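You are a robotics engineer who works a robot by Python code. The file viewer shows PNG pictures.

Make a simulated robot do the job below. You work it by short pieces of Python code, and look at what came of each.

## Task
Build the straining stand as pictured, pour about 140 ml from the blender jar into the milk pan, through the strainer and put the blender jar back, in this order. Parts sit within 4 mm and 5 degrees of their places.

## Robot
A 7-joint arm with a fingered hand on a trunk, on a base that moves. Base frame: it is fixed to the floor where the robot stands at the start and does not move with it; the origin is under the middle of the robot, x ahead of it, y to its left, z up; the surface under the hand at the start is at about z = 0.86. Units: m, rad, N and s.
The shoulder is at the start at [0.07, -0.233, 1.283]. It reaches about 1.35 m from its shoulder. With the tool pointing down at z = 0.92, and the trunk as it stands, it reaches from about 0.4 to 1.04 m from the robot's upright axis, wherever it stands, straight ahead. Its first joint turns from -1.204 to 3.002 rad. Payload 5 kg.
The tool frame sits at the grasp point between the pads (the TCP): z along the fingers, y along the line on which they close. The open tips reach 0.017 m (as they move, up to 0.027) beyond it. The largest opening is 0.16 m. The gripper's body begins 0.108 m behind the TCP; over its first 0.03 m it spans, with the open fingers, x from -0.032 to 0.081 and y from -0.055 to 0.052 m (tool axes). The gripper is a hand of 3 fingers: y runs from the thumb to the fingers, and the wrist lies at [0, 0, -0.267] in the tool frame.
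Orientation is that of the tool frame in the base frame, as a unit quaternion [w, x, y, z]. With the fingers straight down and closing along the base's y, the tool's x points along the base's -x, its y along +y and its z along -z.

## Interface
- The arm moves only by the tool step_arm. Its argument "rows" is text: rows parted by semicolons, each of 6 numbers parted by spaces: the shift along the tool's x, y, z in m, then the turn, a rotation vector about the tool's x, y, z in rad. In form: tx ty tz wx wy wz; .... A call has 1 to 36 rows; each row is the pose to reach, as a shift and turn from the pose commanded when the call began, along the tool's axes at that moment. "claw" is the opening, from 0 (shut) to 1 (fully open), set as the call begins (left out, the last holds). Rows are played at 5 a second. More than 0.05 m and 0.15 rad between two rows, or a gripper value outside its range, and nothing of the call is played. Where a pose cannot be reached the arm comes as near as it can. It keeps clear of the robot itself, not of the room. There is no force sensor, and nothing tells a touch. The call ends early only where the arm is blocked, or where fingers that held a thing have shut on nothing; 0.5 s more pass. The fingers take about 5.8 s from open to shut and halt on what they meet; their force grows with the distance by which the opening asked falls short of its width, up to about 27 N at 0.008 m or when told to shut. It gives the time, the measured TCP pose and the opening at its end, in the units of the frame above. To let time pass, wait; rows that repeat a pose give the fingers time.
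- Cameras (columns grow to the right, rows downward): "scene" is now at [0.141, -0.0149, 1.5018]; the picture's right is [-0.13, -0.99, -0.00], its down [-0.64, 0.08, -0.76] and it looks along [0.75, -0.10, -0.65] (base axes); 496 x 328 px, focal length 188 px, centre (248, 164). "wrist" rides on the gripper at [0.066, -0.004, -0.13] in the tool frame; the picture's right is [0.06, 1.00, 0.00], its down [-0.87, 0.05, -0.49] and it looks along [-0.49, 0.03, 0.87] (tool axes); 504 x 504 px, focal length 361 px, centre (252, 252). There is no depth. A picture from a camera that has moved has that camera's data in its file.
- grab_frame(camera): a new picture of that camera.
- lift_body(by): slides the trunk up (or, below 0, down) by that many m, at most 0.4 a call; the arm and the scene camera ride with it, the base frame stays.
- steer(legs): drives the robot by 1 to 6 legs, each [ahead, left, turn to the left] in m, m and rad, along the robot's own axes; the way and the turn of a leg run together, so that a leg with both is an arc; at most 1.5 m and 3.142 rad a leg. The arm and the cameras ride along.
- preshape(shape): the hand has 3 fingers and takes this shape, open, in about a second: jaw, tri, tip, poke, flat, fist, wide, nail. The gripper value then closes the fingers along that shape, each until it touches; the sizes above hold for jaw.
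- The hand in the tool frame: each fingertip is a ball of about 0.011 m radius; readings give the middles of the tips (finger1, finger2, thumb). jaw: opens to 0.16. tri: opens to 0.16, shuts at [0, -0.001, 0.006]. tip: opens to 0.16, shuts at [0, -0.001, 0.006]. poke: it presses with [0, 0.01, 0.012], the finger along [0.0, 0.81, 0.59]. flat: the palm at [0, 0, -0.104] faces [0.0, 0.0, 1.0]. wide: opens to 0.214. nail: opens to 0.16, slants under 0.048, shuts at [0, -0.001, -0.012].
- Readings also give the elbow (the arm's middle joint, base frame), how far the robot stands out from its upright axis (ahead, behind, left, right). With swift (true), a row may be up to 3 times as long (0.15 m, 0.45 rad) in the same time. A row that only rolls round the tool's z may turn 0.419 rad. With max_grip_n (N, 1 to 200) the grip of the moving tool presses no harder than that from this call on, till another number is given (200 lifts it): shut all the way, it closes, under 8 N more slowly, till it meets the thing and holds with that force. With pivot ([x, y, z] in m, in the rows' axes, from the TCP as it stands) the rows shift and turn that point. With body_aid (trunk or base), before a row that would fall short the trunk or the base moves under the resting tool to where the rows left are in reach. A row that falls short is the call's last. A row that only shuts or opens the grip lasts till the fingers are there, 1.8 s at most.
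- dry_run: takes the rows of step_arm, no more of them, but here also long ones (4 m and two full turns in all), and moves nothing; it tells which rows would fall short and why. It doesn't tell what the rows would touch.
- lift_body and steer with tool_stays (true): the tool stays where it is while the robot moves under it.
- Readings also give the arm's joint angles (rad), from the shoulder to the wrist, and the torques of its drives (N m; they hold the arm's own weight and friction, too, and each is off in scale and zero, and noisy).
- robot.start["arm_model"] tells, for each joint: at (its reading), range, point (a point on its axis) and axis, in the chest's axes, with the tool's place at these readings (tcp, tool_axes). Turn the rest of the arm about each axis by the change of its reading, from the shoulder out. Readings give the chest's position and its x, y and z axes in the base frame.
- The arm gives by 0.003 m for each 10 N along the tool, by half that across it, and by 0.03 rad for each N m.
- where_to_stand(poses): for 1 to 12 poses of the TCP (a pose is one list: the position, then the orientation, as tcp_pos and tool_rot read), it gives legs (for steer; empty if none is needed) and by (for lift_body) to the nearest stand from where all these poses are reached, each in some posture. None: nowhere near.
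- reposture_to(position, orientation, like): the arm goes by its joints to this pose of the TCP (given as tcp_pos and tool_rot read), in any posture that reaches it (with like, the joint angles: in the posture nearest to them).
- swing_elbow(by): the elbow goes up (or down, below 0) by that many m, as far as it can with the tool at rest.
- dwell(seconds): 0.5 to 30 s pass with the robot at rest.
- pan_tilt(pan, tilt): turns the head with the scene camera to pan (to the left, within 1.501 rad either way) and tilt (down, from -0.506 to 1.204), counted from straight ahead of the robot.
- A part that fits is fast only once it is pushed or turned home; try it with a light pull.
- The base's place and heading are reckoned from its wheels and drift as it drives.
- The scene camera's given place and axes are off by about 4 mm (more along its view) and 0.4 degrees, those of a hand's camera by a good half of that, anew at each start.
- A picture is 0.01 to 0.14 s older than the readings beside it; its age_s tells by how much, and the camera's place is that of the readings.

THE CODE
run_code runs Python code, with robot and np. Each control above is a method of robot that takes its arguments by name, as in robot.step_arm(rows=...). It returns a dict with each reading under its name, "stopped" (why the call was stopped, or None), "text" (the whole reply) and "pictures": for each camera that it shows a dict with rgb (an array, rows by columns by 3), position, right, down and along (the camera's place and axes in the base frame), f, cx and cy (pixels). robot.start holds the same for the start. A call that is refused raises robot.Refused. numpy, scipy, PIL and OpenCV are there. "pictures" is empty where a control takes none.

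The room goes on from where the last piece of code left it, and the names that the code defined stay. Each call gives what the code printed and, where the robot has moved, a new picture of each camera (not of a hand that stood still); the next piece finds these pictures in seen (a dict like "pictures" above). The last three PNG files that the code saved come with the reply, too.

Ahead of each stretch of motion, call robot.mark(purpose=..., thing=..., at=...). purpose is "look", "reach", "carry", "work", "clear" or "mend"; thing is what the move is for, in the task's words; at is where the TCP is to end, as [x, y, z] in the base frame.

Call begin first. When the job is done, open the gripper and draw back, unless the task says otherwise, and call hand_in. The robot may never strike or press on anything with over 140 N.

Request:
begin()

```text
The code runs in /workdir/runs/start0.
clock: 0.0
tcp_pos: [0.5875, 0.004, 1.2128]
tool_rot: [0.0, 0.0, 1.0, 0.001]
gripper_width: 0.1597
shape: jaw
fingertips: [[0.0151, 0.09, 0.007], [-0.0152, 0.0896, 0.0069], [-0.0003, -0.0914, 0.0048]]
joint angles: [2.314, 0.389, -1.819, 2.065, -1.279, 0.621, 1.681]
joint torques: [36.95, -0.32, 8.51, -8.88, 0.42, -0.07, -0.12]
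elbow: [0.4682, -0.4122, 1.6356]
trunk travel left (down, up): [-0.673, 0.267]
robot x, y, heading: [0.0022, 0.002, 0.004]
stands out: [0.643, 0.28, 0.28, 0.499]
chest position: [0.0045, -0.0044, 1.2821]
chest axes: [[1.0, 0.0, -0.004], [0.0, 1.0, 0.0026], [0.004, -0.0026, 1.0]]
head pan, tilt: [-0.129, 0.703]
at 0 s; pictures: scene, wrist
```

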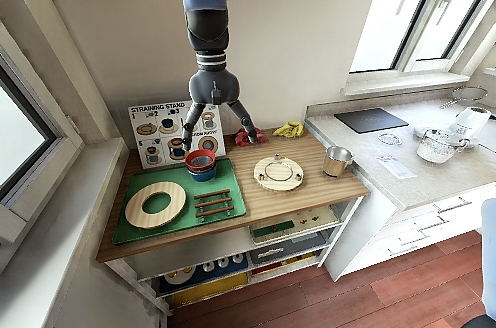

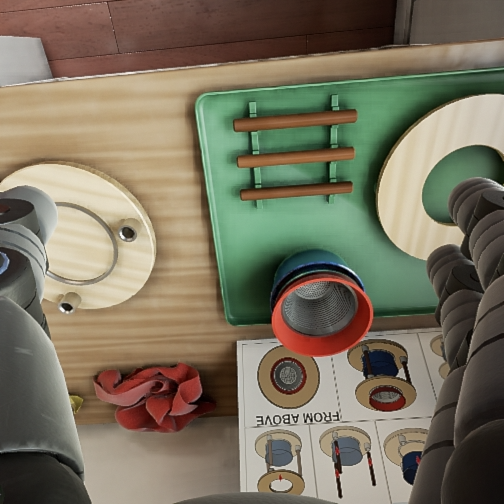

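```python
from PIL import Image
import cv2, json
print(robot.start.keys())
print(robot.start['text'])
print(robot.start['arm_model'])
P=robot.start['pictures']
for k,v in P.items():
    print(k,{a:b for a,b in v.items() if a!='rgb'})
def save(pic,name,box=None,s=3):
    a=pic['rgb'] if isinstance(pic,dict) else pic
    im=Image.fromarray(a.astype(np.uint8))
    if box: im=im.crop(box)
    im=im.resize((int(im.width*s),int(im.height*s)),Image.LANCZOS)
    im.save(name)
save(P['scene'],'a.png',None,3)
save(P['scene'],'b.png',(115,90,245,180),9)
save(np.rot90(P['wrist']['rgb'],2),'c.png',None,2.5)
```

```text
dict_keys(['stopped', 'text', 'clock', 'tcp_pos', 'tool_rot', 'gripper_width', 'shape', 'fingertips', 'joint angles', 'joint torques', 'elbow', 'trunk travel left (down, up)', 'robot x, y, heading', 'stands out', 'chest position', 'chest axes', 'head pan, tilt', 'pictures', 'arm_model'])
clock: 0.0
tcp_pos: [0.5875, 0.004, 1.2128]
tool_rot: [0.0, 0.0, 1.0, 0.001]
gripper_width: 0.1597
shape: jaw
fingertips: [[0.0151, 0.09, 0.007], [-0.0152, 0.0896, 0.0069], [-0.0003, -0.0914, 0.0048]]
joint angles: [2.314, 0.389, -1.819, 2.065, -1.279, 0.621, 1.681]
joint torques: [36.95, -0.32, 8.51, -8.88, 0.42, -0.07, -0.12]
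elbow: [0.4682, -0.4122, 1.6356]
trunk travel left (down, up): [-0.673, 0.267]
robot x, y, heading: [0.0022, 0.002, 0.004]
stands out: [0.643, 0.28, 0.28, 0.499]
chest position: [0.0045, -0.0044, 1.2821]
chest axes: [[1.0, 0.0, -0.004], [0.0, 1.0, 0.0026], [0.004, -0.0026, 1.0]]
head pan, tilt: [-0.129, 0.703]
{'at': [2.31378, 0.38973, -1.81793, 2.06438, -1.2788, 0.62046, 1.68075], 'range': [[-1.15192, 2.96706], [-0.40143, 2.56563], [-2.56563, 2.56563], [0.03491, 2.51327], [-1.46608, 1.46608], [-2.00713, 2.00713], [-3.00197, 3.00197]], 'point': [[0.0649, -0.1419, 0.0012], [0.0649, -0.2299, 0.0014], [0.1793, -0.2936, 0.1075], [0.4625, -0.4085, 0.3575], [0.5195, 0.0061, 0.2787], [0.5745, 0.0118, 0.2024], [0.5749, 0.0116, 0.1474]], 'axis': [[0.0, -1.0, 0.0026], [0.6795, -0.0019, -0.7337], [0.6787, -0.3782, 0.6295], [-0.5907, 0.2282, 0.774], [0.8045, 0.0919, 0.5868], [-0.1099, 0.9939, -0.005], [0.0072, -0.0042, -1.0]], 'slides': [False, False, False, False, False, False, False], 'tcp': [0.5764, 0.0107, -0.0643], 'tool_axes': [[-1.0, -0.0002, -0.0072], [-0.0002, 1.0, -0.0042], [0.0072, -0.0042, -1.0]]}
scene {'position': array([ 0.141 , -0.0149,  1.5018]), 'right': array([-0.128 , -0.9918, -0.0021]), 'down': array([-0.644 ,  0.0847, -0.7603]), 'along': array([ 0.7542, -0.096 , -0.6496]), 'f': 188.2, 'cx': 248.0, 'cy': 164.0, 'age_s': 0.048}
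wrist {'position': array([ 5.2070e-01, -7.0000e-04,  1.3424e+00]), 'right': array([-6.160e-02,  9.981e-01, -1.000e-04]), 'down': array([0.8699, 0.0536, 0.4902]), 'along': array([ 0.4893,  0.0302, -0.8715]), 'f': 360.6, 'cx': 252.0, 'cy': 252.0, 'age_s': 0.029}
at 0 s; pictures: a.png, b.png, c.png
```

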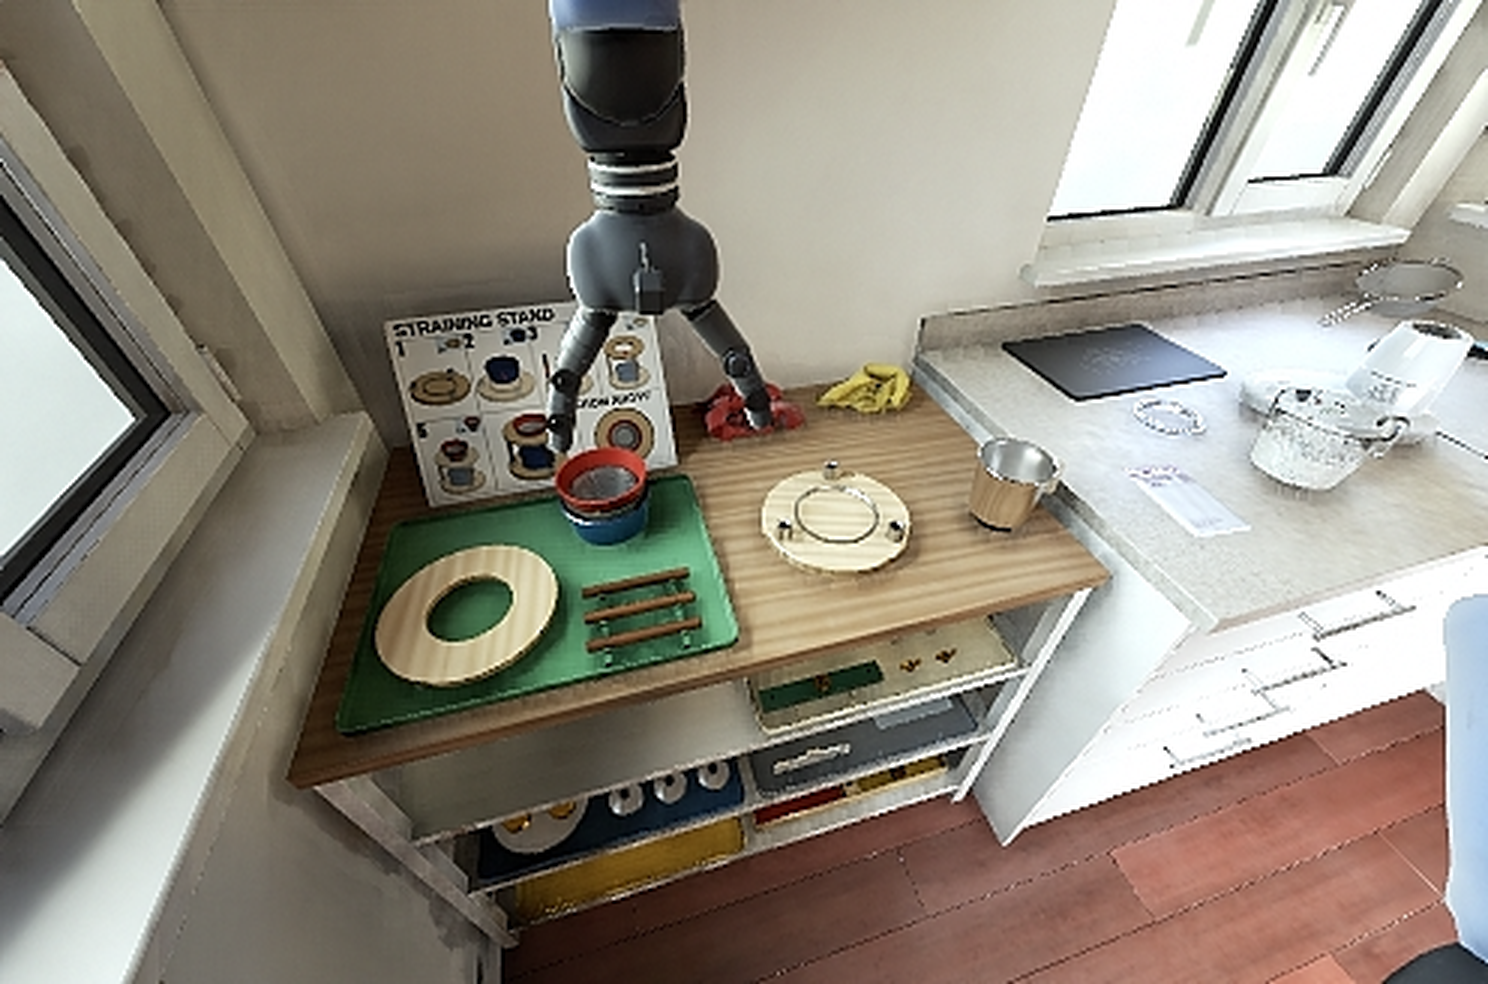

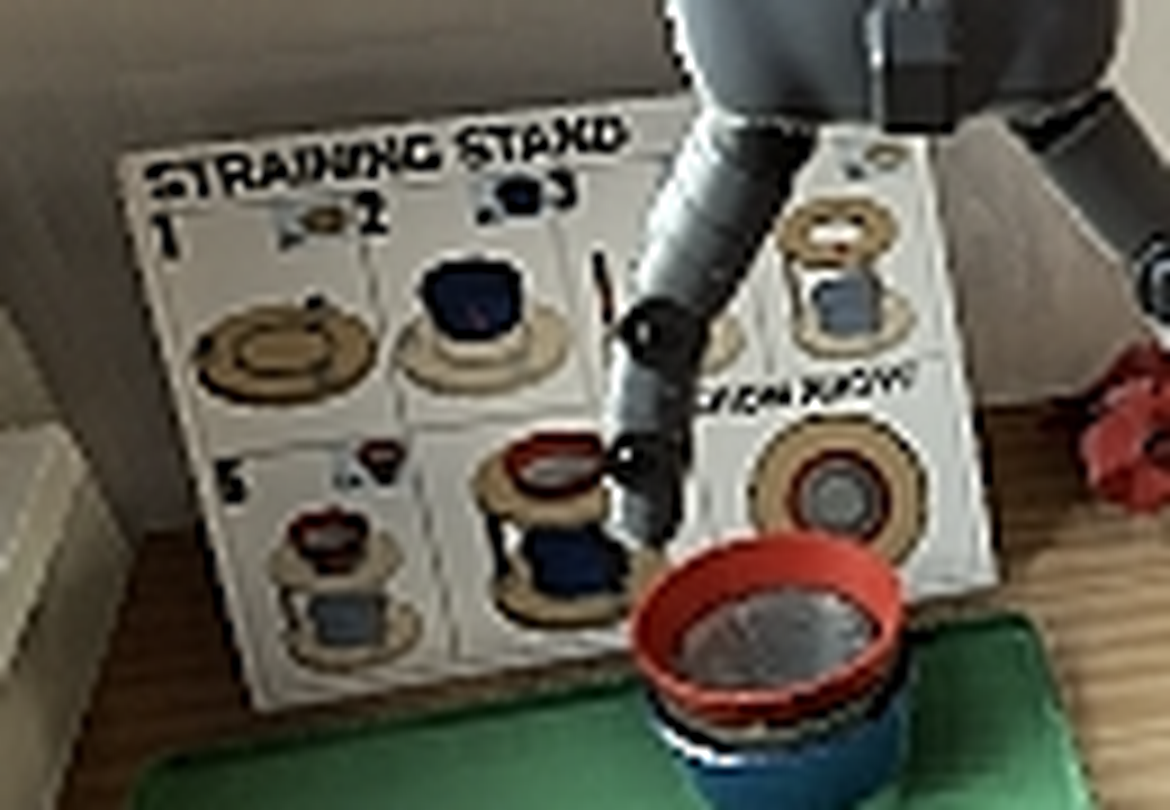

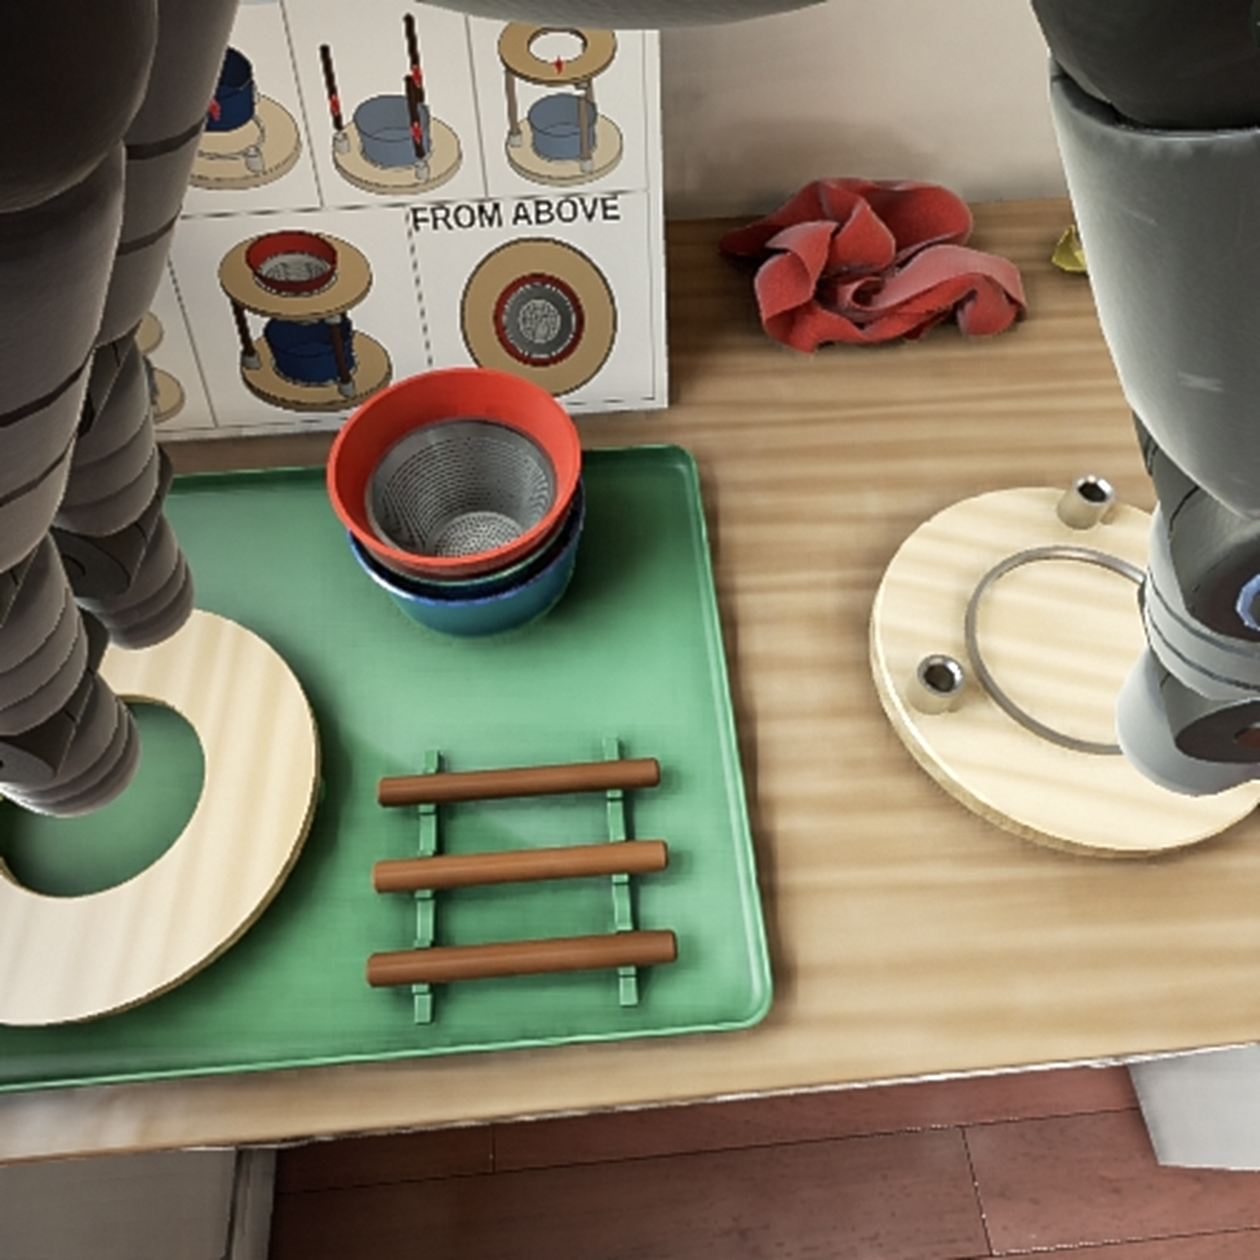

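```python
save(P['scene'],'a.png',(240,125,375,205),10)
save(P['scene'],'b.png',(365,75,496,190),9)
W=np.rot90(P['wrist']['rgb'],2)
save(W,'c.png',(55,0,275,180),6)
```

```text
at 0 s; pictures: a.png, b.png, c.png
```

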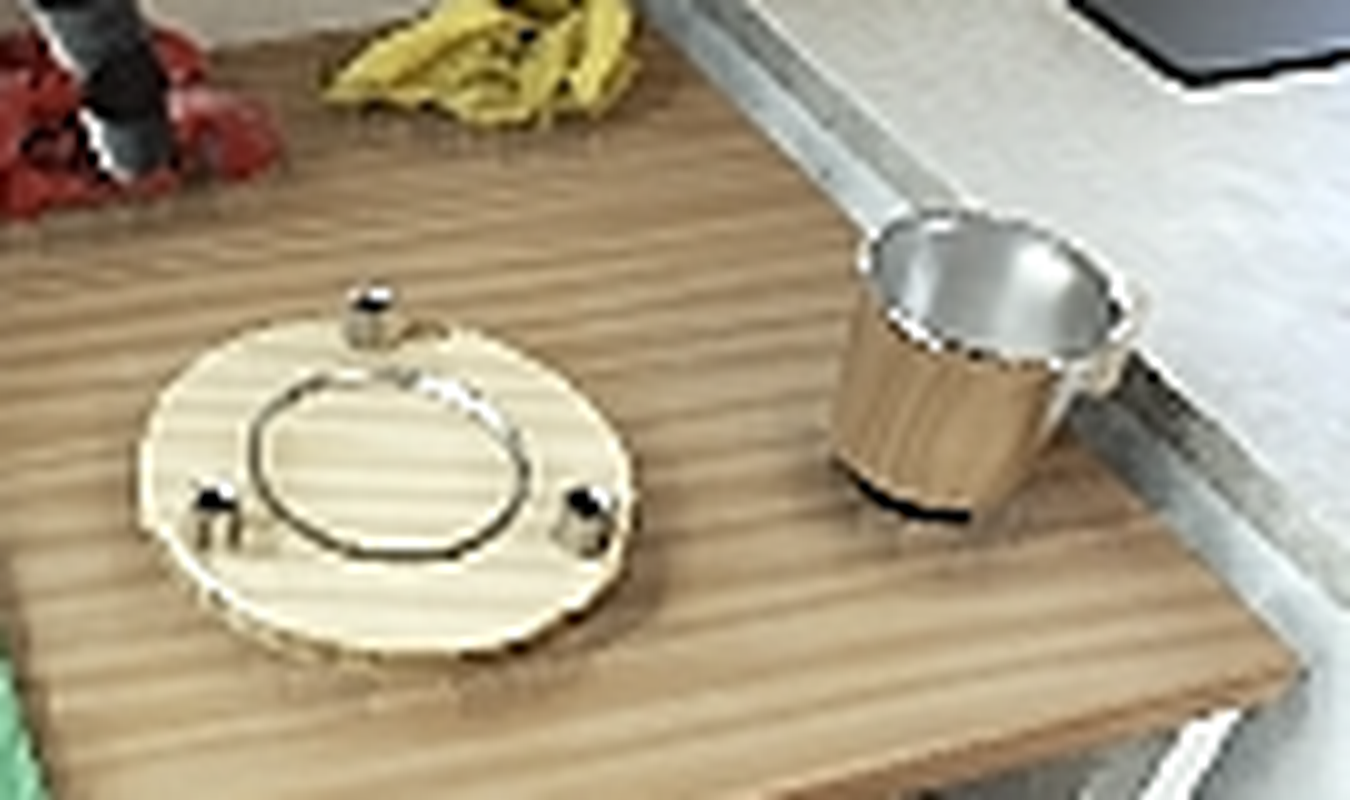

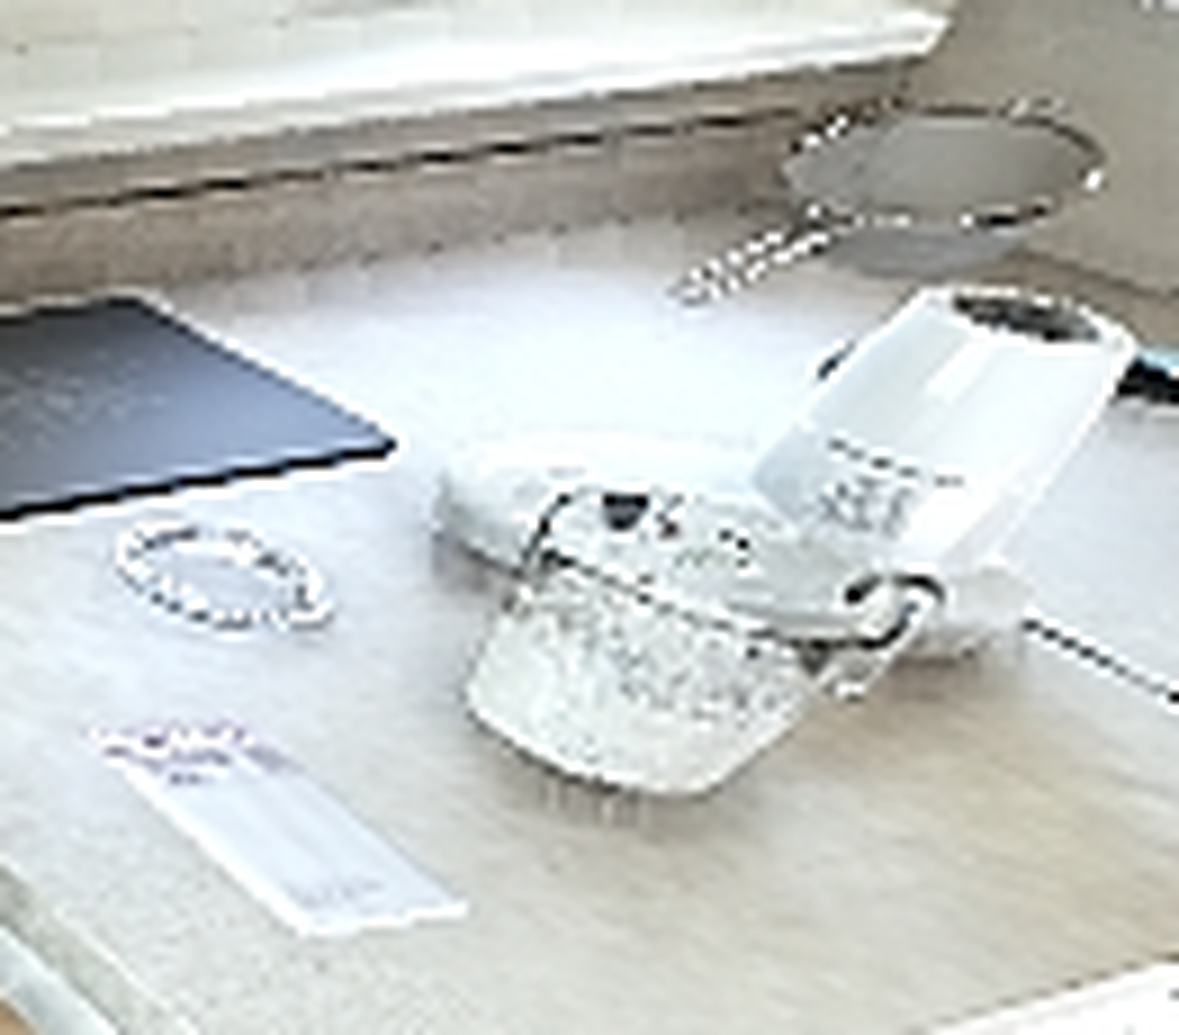

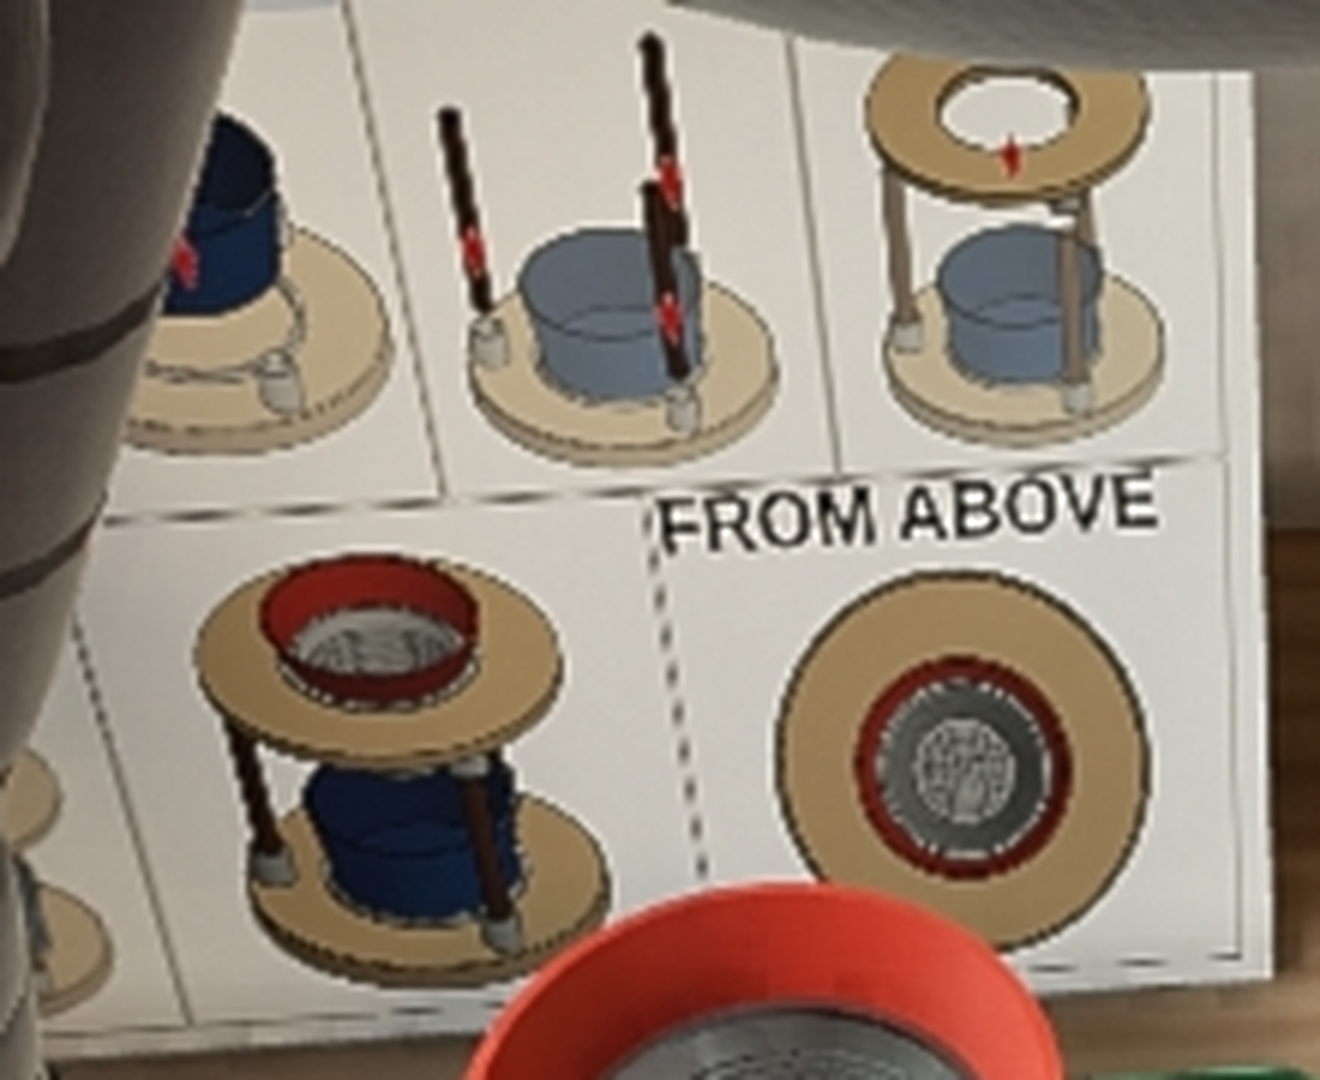

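```python
from scipy.spatial.transform import Rotation as Rot, Slerp
from scipy.optimize import least_squares
from PIL import ImageDraw
np.set_printoptions(precision=4,suppress=True,linewidth=150)
def ray(p,u,v):
    d=p['along']+p['right']*(u-p['cx'])/p['f']+p['down']*(v-p['cy'])/p['f']
    return np.array(p['position']),d/np.linalg.norm(d)
def onz(p,u,v,z):
    o,d=ray(p,u,v); return o+d*(z-o[2])/d[2]
def proj(p,X):
    X=np.asarray(X)-p['position']
    z=X@p['along']
    return np.stack([p['cx']+p['f']*(X@p['right'])/z,p['cy']+p['f']*(X@p['down'])/z],-1)
def tri(obs):
    A=np.zeros((3,3));b=np.zeros(3)
    for p,u,v in obs:
        o,d=ray(p,u,v);M=np.eye(3)-np.outer(d,d);A+=M;b+=M@o
    X=np.linalg.solve(A,b)
    return X,[np.round(proj(p,X)-[u,v],2) for p,u,v in obs]
S0,W0=P['scene'],P['wrist']
def r(x,y): return (504-x/2.5,504-y/2.5)
print('sockA',tri([(W0,*r(940,676)),(S0,261.4,174.6)]))
print('sockB',tri([(W0,*r(1094,492)),(S0,277.2,154.9)]))
for n,a,b in [('rod1L',(378,792),(583,593)),('rod1R',(660,772),(690,572)),('rod2L',(374,877),(584,619)),('rod2R',(668,855),(695,597)),('rod3L',(367,970),(586,648)),('rod3R',(677,945),(701,624)),('trayFR',(765,1020),(737,642)),('trayBR',(690,450),(690,476))]:
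    print(n,tri([(W0,*r(*a)),(S0,b[0]/3,b[1]/3)]))
def grid(pic,name,box,s,step=10,pts=None,curves=None):
    a=pic['rgb'] if isinstance(pic,dict) else pic
    im=Image.fromarray(a.astype(np.uint8)).crop(box)
    im=im.resize((int(im.width*s),int(im.height*s)),Image.BICUBIC)
    d=ImageDraw.Draw(im)
    if step:
        for x in range((box[0]//step+1)*step,box[2],step):
            d.line([((x-box[0])*s,0),((x-box[0])*s,8)],fill=(255,0,255)); d.text(((x-box[0])*s+2,8),str(x),fill=(255,0,255))
        for y in range((box[1]//step+1)*step,box[3],step):
            d.line([(0,(y-box[1])*s),(8,(y-box[1])*s)],fill=(255,0,255)); d.text((10,(y-box[1])*s-5),str(y),fill=(255,0,255))
    if curves is not None:
        for C in curves:
            q=(proj(pic,C)-box[:2])*s
            for x,y in np.atleast_2d(q): d.ellipse([x-1,y-1,x+1,y+1],fill=(0,255,255))
    im.save(name)
def circ(c,r,n=72,R=None):
    t=np.linspace(0,2*np.pi,n,endpoint=False)
    X=np.stack([r*np.cos(t),r*np.sin(t),0*t],1)
    if R is not None: X=X@R.T
    return X+c
grid(W0,'a.png',(255,235,385,365),9)
grid(S0,'b.png',(110,140,255,250),9)
grid(W0,'c.png',(0,150,170,325),7)
```

```text
sockA (array([ 0.7446, -0.1526,  0.9119]), [array([-0.15,  0.08]), array([-0.03,  0.03])])
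sockB (array([ 0.873 , -0.2572,  0.9146]), [array([-0.66,  0.47]), array([-0.13,  0.16])])
rod1L (array([0.6713, 0.1429, 0.8851]), [array([0.68, 0.16]), array([0.21, 0.05])])
rod1R (array([ 0.6919, -0.0061,  0.8841]), [array([0.11, 0.02]), array([0.03, 0.  ])])
rod2L (array([0.6275, 0.1374, 0.8832]), [array([1.32, 0.27]), array([0.41, 0.07])])
rod2R (array([ 0.6484, -0.0114,  0.8804]), [array([0.87, 0.01]), array([ 0.26, -0.04])])
rod3L (array([0.5835, 0.1322, 0.8803]), [array([1.  , 0.17]), array([0.31, 0.04])])
rod3R (array([ 0.6048, -0.0171,  0.8766]), [array([ 1.43, -0.01]), array([ 0.43, -0.08])])
trayFR (array([ 0.5736, -0.0613,  0.8721]), [array([ 1.03, -0.05]), array([ 0.3 , -0.08])])
trayBR (array([ 0.9234, -0.0173,  0.8756]), [array([-0.68,  0.07]), array([-0.21,  0.05])])
at 0 s; pictures: a.png, b.png, c.png
```

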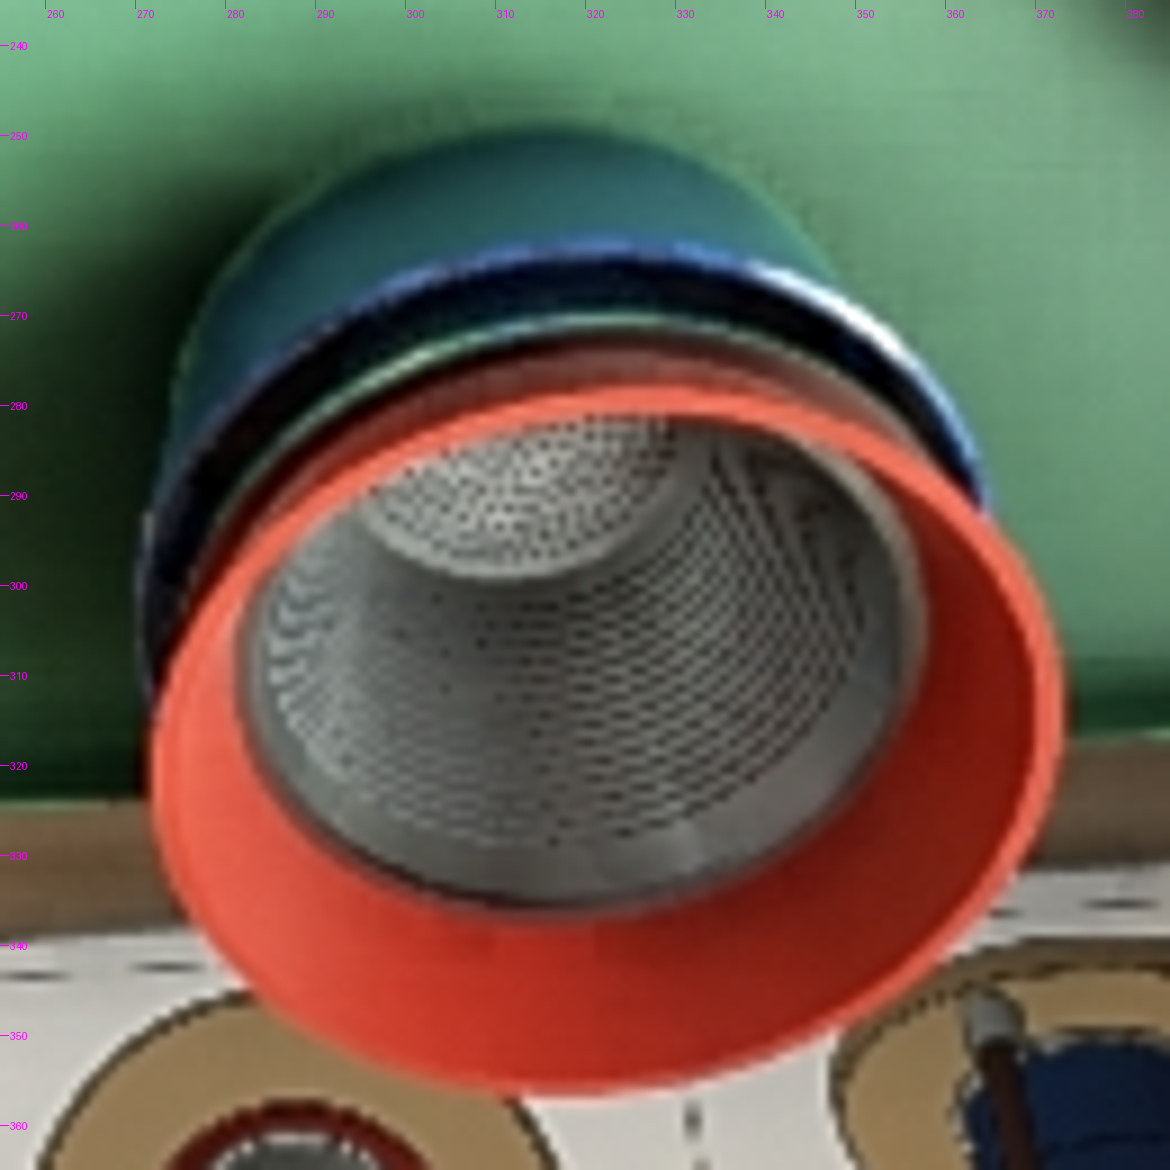

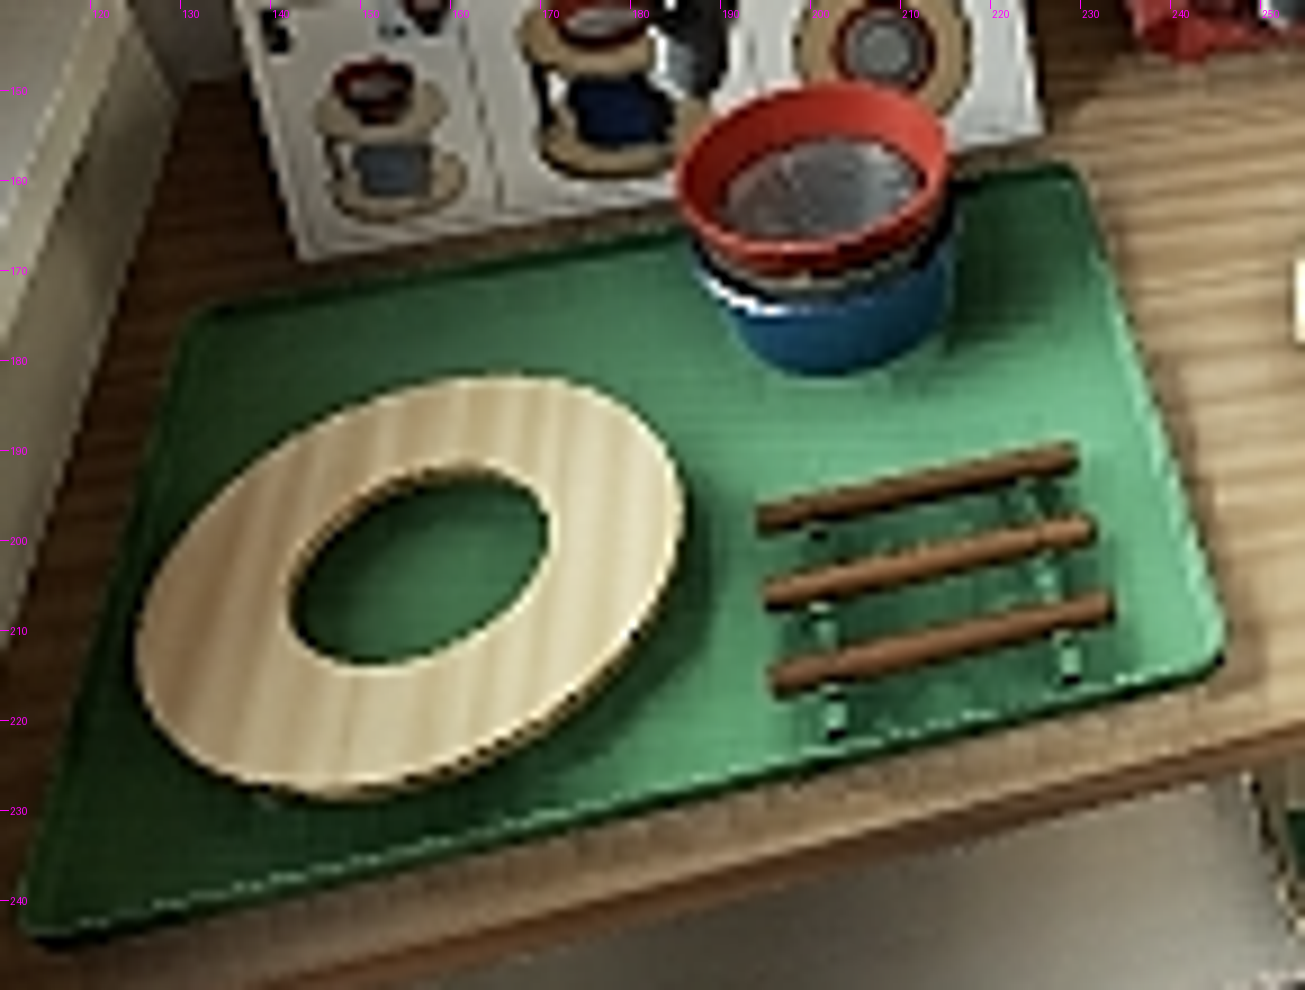

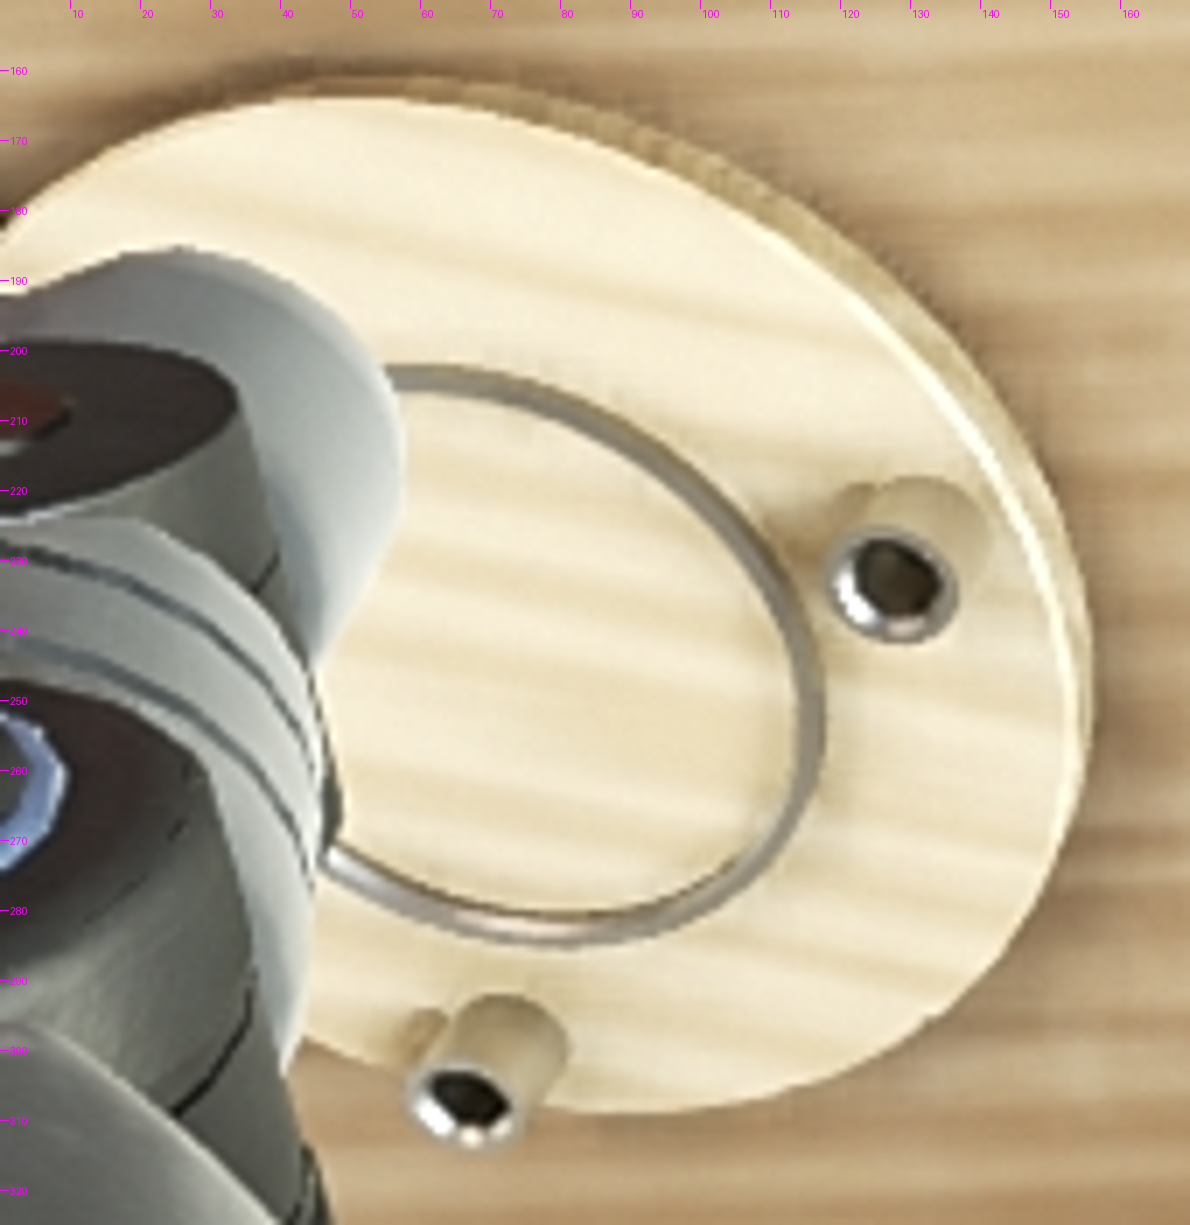

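```python
def px(pts,box,s): return np.array(pts,float)/s+np.array(box[:2])
def cres(p,pts,c,r,R=None):
    q=proj(p,circ(c,r,360,R))
    a=q; b=np.roll(q,-1,0)
    out=[]
    for x in pts:
        i=np.argmin(np.linalg.norm((a+b)/2-x,axis=1))
        t=b[i]-a[i]; t/=np.linalg.norm(t)
        out.append((x-a[i])[0]*t[1]-(x-a[i])[1]*t[0])
    return np.array(out)
def fitc(obs,x0,fixz=None,fixr=None):
    def f(x):
        x=x.copy()
        if fixz is not None: x[2]=fixz
        if fixr is not None: x[3]=fixr
        return np.concatenate([cres(p,pts,x[:3],x[3]) for p,pts in obs])
    s=least_squares(f,np.array(x0,float),x_scale=0.001,diff_step=1e-5)
    x=s.x.copy()
    if fixz is not None: x[2]=fixz
    if fixr is not None: x[3]=fixr
    return x,np.round(np.sqrt(np.mean(s.fun**2)),2)
bw=(255,235);bs=(110,140)
str_w=px([(150,770),(190,620),(320,490),(480,412),(650,385),(850,425),(1000,535),(1067,700),(1020,880),(850,1020),(570,1098),(330,1040),(195,920)],bw,9)
str_s=px([(675,190),(715,125),(780,92),(845,81),(915,100),(950,150),(915,210),(850,245),(780,255),(705,235)],bs,9)
print('strainer top',fitc([(W0,str_w),(S0,str_s)],[.83,.1,.97,.06]))
pan_w=px([(137,600),(160,495),(250,372),(400,275),(600,237),(760,262),(900,340),(975,450),(145,690)],bw,9)
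pan_s=px([(693,265),(730,302),(790,315),(860,300),(930,255),(958,205)],bs,9)
print('pan top',fitc([(W0,pan_w),(S0,pan_s)],[.83,.1,.93,.06]))
panb_w=px([(175,380),(230,260),(380,160),(540,124),(700,160),(800,230)],bw,9)
panb_s=px([(740,340),(770,365),(820,375),(880,362),(930,330)],bs,9)
print('pan bot',fitc([(W0,panb_w),(S0,panb_s)],[.83,.1,.87,.06],fixz=.866))
ring_s=px([(135,640),(180,540),(290,440),(410,388),(510,375),(620,405),(683,500),(650,605),(540,705),(430,765),(320,787),(200,755)],bs,9)
ring_w=np.array([r(*a) for a in [(200,610),(270,650),(310,715),(318,780),(295,860),(240,935),(160,990),(60,1022)]])
print('ring out',fitc([(W0,ring_w),(S0,ring_s)],[.66,.3,.9,.11]))
hole_s=px([(282,600),(320,530),(390,480),(460,463),(525,480),(552,530),(520,595),(450,648),(370,667),(305,648)],bs,9)
hole_w=np.array([r(*a) for a in [(130,694),(180,712),(205,765),(185,835),(130,882),(70,897),(15,880)]])
print('ring hole',fitc([(W0,hole_w),(S0,hole_s)],[.66,.3,.9,.05]))
b_w=px([(400,378),(560,400),(700,490),(790,610),(812,720),(770,840),(660,915),(550,930),(420,905),(335,862)],(0,150),7)
b_s=px([(252,450),(280,400),(350,375),(440,385),(505,425),(527,475),(490,535),(410,557),(320,540),(265,495)],(240,125),10)
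print('base wire',fitc([(W0,b_w),(S0,b_s)],[.78,-.24,.88,.06]))
j_s=px([(860,265),(890,222),(950,210),(1040,232),(1110,280),(1130,320),(1090,355),(1030,365),(950,345),(885,305)],(240,125),10)
for z in (.96,.98,1.0): print('jar top',fitc([(S0,j_s)],[.7,-.5,z,.05],fixz=z))
jb=px([(830,455),(860,497),(910,518),(965,524)],(240,125),10)
print('jar bot',fitc([(S0,jb)],[.7,-.5,.86,.05],fixz=.862))
print('sockC',onz(S0,298.7,174.8,.913))
for n,q in [('tableFL',(288,778)),('tableFR',(1110,572)),('tableBR',(915,375)),('card BL',(430,505)),('card BR',(678,463)),('trayFL',(337,730)),('trayBL',(395,524))]:
    print(n,onz(S0,q[0]/3,q[1]/3,.862))
```

```text
strainer top (array([0.8311, 0.113 , 0.9657, 0.0678]), np.float64(0.36))
pan top (array([0.8303, 0.1128, 0.9276, 0.0683]), np.float64(0.52))
pan bot (array([0.8383, 0.1144, 0.866 , 0.0612]), np.float64(0.52))
ring out (array([0.6593, 0.2846, 0.8951, 0.1128]), np.float64(1.05))
ring hole (array([0.6623, 0.2884, 0.8884, 0.0557]), np.float64(0.76))
base wire (array([ 0.7802, -0.2445,  0.8898,  0.0643]), np.float64(0.27))
jar top (array([-0.3957,  0.3436,  0.96  ,  1.4712]), np.float64(4.86))
jar top (array([ 0.7665, -0.514 ,  0.98  ,  0.057 ]), np.float64(0.19))
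jar top (array([ 0.7426, -0.4948,  1.    ,  0.0548]), np.float64(0.19))
jar bot (array([-1.1455,  1.8225,  0.862 ,  2.993 ]), np.float64(1.1))
sockC [ 0.7204 -0.319   0.913 ]
tableFL [0.4701 0.4483 0.862 ]
tableFR [ 0.6301 -0.6279  0.862 ]
tableBR [ 1.2434 -0.5524  0.862 ]
card BL [0.9197 0.4247 0.862 ]
card BR [0.982  0.0014 0.862 ]
trayFL [0.5208 0.4175 0.862 ]
trayBL [0.8784 0.468  0.862 ]
at 0 s; pictures: none, as the robot has not moved
```

```python
def q2R(q): return Rot.from_quat([q[1],q[2],q[3],q[0]])
def R2q(R): q=R.as_quat(); return [q[3],q[0],q[1],q[2]]
def Rz(deg): return Rot.from_euler('z',deg,degrees=True)
RD=Rot.from_matrix(np.diag([-1.,1,-1]))
def down(yaw): return Rz(yaw)*RD
def horiz(yaw,pitch=0): # tool z along heading yaw, pitched down by pitch, x up
    M=np.array([[0,0,1.],[0,-1,0],[1,0,0]]).T
    return Rz(yaw)*Rot.from_euler('y',pitch,degrees=True)*Rot.from_matrix(M)
ST={'last':robot.start,'cp':np.array(robot.start['tcp_pos']),'cR':q2R(robot.start['tool_rot'])}
LOG=[]
def meas(): return np.array(ST['last']['tcp_pos']),q2R(ST['last']['tool_rot'])
def dense(wps,blend):
    # polyline of poses with rounded corners
    def lerp(a,b,t): return (a[0]+(b[0]-a[0])*t, a[1]*Rot.from_rotvec((a[1].inv()*b[1]).as_rotvec()*t))
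    def L(a,b): return max(np.linalg.norm(b[0]-a[0]),(a[1].inv()*b[1]).magnitude()/3,1e-6)
    out=[wps[0]];cur=wps[0]
    for i in range(1,len(wps)):
        if i<len(wps)-1:
            a=lerp(wps[i],wps[i-1],min(.5,blend/L(wps[i],wps[i-1])));b=lerp(wps[i],wps[i+1],min(.5,blend/L(wps[i],wps[i+1])))
            out+=[lerp(cur,a,t) for t in np.linspace(0,1,21)[1:]]
            out+=[lerp(lerp(a,wps[i],t),lerp(wps[i],b,t),t) for t in np.linspace(0,1,21)[1:]]
            cur=b
        else: out+=[lerp(cur,wps[i],t) for t in np.linspace(0,1,21)[1:]]
    return out,lerp
def plan(wps,v=.04,w=.13,blend=.05,start=None,nmin=1):
    s0=start or meas()
    W=[s0]
    for p,R in wps: W.append((np.array(p,float),R if R is not None else W[-1][1]))
    D,lerp=dense(W,blend)
    ds=[max(np.linalg.norm(b[0]-a[0])/v,(a[1].inv()*b[1]).magnitude()/w,1e-9) for a,b in zip(D[:-1],D[1:])]
    S=np.r_[0,np.cumsum(ds)];T=S[-1]
    n=max(nmin,1)
    while True:
        k=np.arange(n); prof=np.minimum(1,np.minimum((k+1)/2.5,(n-k)/3.))
        if prof.sum()>=T: break
        n+=1
    ss=np.cumsum(prof)/prof.sum()*T
    out=[]
    for s in ss:
        i=min(np.searchsorted(S,s,side='right')-1,len(D)-2)
        out.append(lerp(D[i],D[i+1],min(1,(s-S[i])/(S[i+1]-S[i]))))
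    return out
def torows(poses,start=None):
    p0,R0=start or meas()
    return '; '.join(' '.join('%.5f'%x for x in np.r_[R0.inv().apply(p-p0),(R0.inv()*R).as_rotvec()]) for p,R in poses)
def rec(o,quiet=False):
    ST['last']=o; LOG.append(o)
    for pc in o.get('pictures',{}).values():
        pc['tp']=np.array(o['tcp_pos']); pc['tR']=q2R(o['tool_rot'])
    if not quiet:
        print('#',len(LOG)-1,'stopped:',o['stopped'],'| t',o['clock'],'pos',o['tcp_pos'],'rot',o['tool_rot'],'w',o['gripper_width'])
        print('  q',o['joint angles'],'tau',o['joint torques'],'elbow',o['elbow'])
        print('  tips',o['fingertips'])
    return o
def play(poses,hold=0,start=None,**kw):
    poses=list(poses)+[poses[-1]]*hold
    o=rec(robot.step_arm(rows=torows(poses,start),**kw))
    p,R=meas()
    print('  rows',len(poses),'err mm',np.round((p-poses[-1][0])*1e3,1),'deg',np.round(np.degrees((R*poses[-1][1].inv()).as_rotvec()),2))
    return o
def go(wps,v=.04,w=.13,blend=.05,hold=0,nmin=1,**kw): return play(plan(wps,v,w,blend,nmin=nmin),hold,**kw)
def dry(wps):
    o=robot.dry_run(rows=torows([(np.array(p,float),R) for p,R in wps])); print(o['text']); return o
AM=robot.start['arm_model']
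def fk(q,o=None,full=False):
    o=o or ST['last']
    R=np.eye(3);t=np.zeros(3);pts=[]
    for i in range(7):
        a=np.array(AM['axis'][i]);a=a/np.linalg.norm(a);c=np.array(AM['point'][i])
        pts.append(R@c+t)
        Ri=Rot.from_rotvec(a*(q[i]-AM['at'][i])).as_matrix()
        t=t+R@(c-Ri@c);R=R@Ri
    C=np.array(o['chest axes']).T;cp=np.array(o['chest position'])
    p=C@(R@np.array(AM['tcp'])+t)+cp; M=C@R@np.array(AM['tool_axes']).T
    if full: return p,Rot.from_matrix(M),np.array(pts)@C.T+cp
    return p,Rot.from_matrix(M)
LO,HI=np.array(AM['range']).T
def ik(p,R,q0,o=None,wm=.01):
    q0=np.clip(q0,LO+1e-3,HI-1e-3)
    def f(q):
        a,b=fk(q,o); return np.r_[(a-p)*10,(b*R.inv()).as_rotvec()*3,.03*(q-q0),wm*((q-(LO+HI)/2)/((HI-LO)/2))**3]
    s=least_squares(f,q0,bounds=(LO,HI)); return s.x,np.linalg.norm(s.fun[:6])
print(fk(robot.start['joint angles'],full=True)[::2])
sb=px([(358,520),(410,560),(490,578),(580,565),(660,520),(708,460)],bw,9)
def fitaxis(p,pts,xy,z0,r0):
    s=least_squares(lambda x:cres(p,pts,np.r_[xy,x[0]],x[1]),[z0,r0],x_scale=.001,diff_step=1e-5);return s.x,np.sqrt(np.mean(s.fun**2))
print('strainer floor',fitaxis(W0,sb,[.831,.113],.87,.03))
print('collar in',fitaxis(W0,px([(236,650),(270,770),(400,885),(560,922),(720,895),(860,790),(928,620),(900,500)],bw,9),[.831,.113],.93,.055))
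print('flange',fitaxis(W0,px([(215,520),(300,415),(430,345),(610,310),(790,345),(900,420)],bw,9),[.831,.113],.93,.06))
o=dry([([.831,.113,1.05],down(0)),([.831,.113,.95],down(0)),([.9,-.08,.95],down(0)),([.78,-.244,.94],down(0))])
print(o.keys())
```

```text
(array([0.5803, 0.0061, 1.215 ]), array([[ 0.0694, -0.1463,  1.2827],
       [ 0.0694, -0.2343,  1.2826],
       [ 0.1842, -0.2982,  1.3882],
       [ 0.4685, -0.4134,  1.6368],
       [ 0.525 ,  0.0013,  1.5582],
       [ 0.5797,  0.007 ,  1.4817],
       [ 0.5798,  0.0069,  1.4267]]))
strainer floor (array([0.8732, 0.0347]), np.float64(0.24744311104863723))
collar in (array([0.9405, 0.0537]), np.float64(0.6674953407105706))
flange (array([0.9363, 0.0619]), np.float64(0.19060858952055076))
every row is in reach
fingertips at the last pose, as now bent (base frame): [[0.762, -0.153, 0.935], [0.792, -0.153, 0.935], [0.777, -0.335, 0.937]]
dict_keys(['stopped', 'text', 'every row is in reach', 'fingertips at the last pose, as now bent (base frame)', 'pictures'])
at 0 s; pictures: scene, wrist
```

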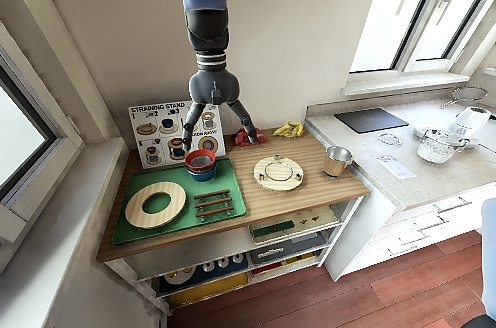

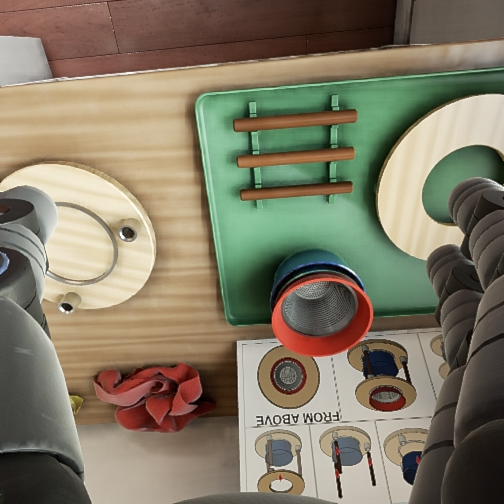

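```python
for pc in P.values(): pc['tp']=np.array(robot.start['tcp_pos']);pc['tR']=q2R(robot.start['tool_rot'])
robot.mark(purpose='reach',thing='strainer',at=[.831,.113,.957])
o=go([([.825,.11,1.10],down(0)),([.831,.113,1.03],down(0))],blend=.08)
print(o['pictures'].keys())
```

```text
# 0 stopped: None | t 3.5 pos [0.8278, 0.1127, 1.0327] rot [-0.001, 0.0, 1.0, 0.001] w 0.1598
  q [2.039, 0.054, -2.093, 1.436, -1.141, 0.524, 1.374] tau [51.34, 5.45, 8.47, -7.8, 0.27, -0.02, 0.04] elbow [0.5831, -0.2329, 1.5196]
  tips [[0.0144, 0.0899, 0.0057], [-0.0151, 0.0898, 0.0054], [-0.0003, -0.0914, 0.0048]]
  rows 11 err mm [-3.2 -0.3  2.7] deg [0.11 0.11 0.  ]
dict_keys([])
at 3 s; pictures: scene, wrist
```

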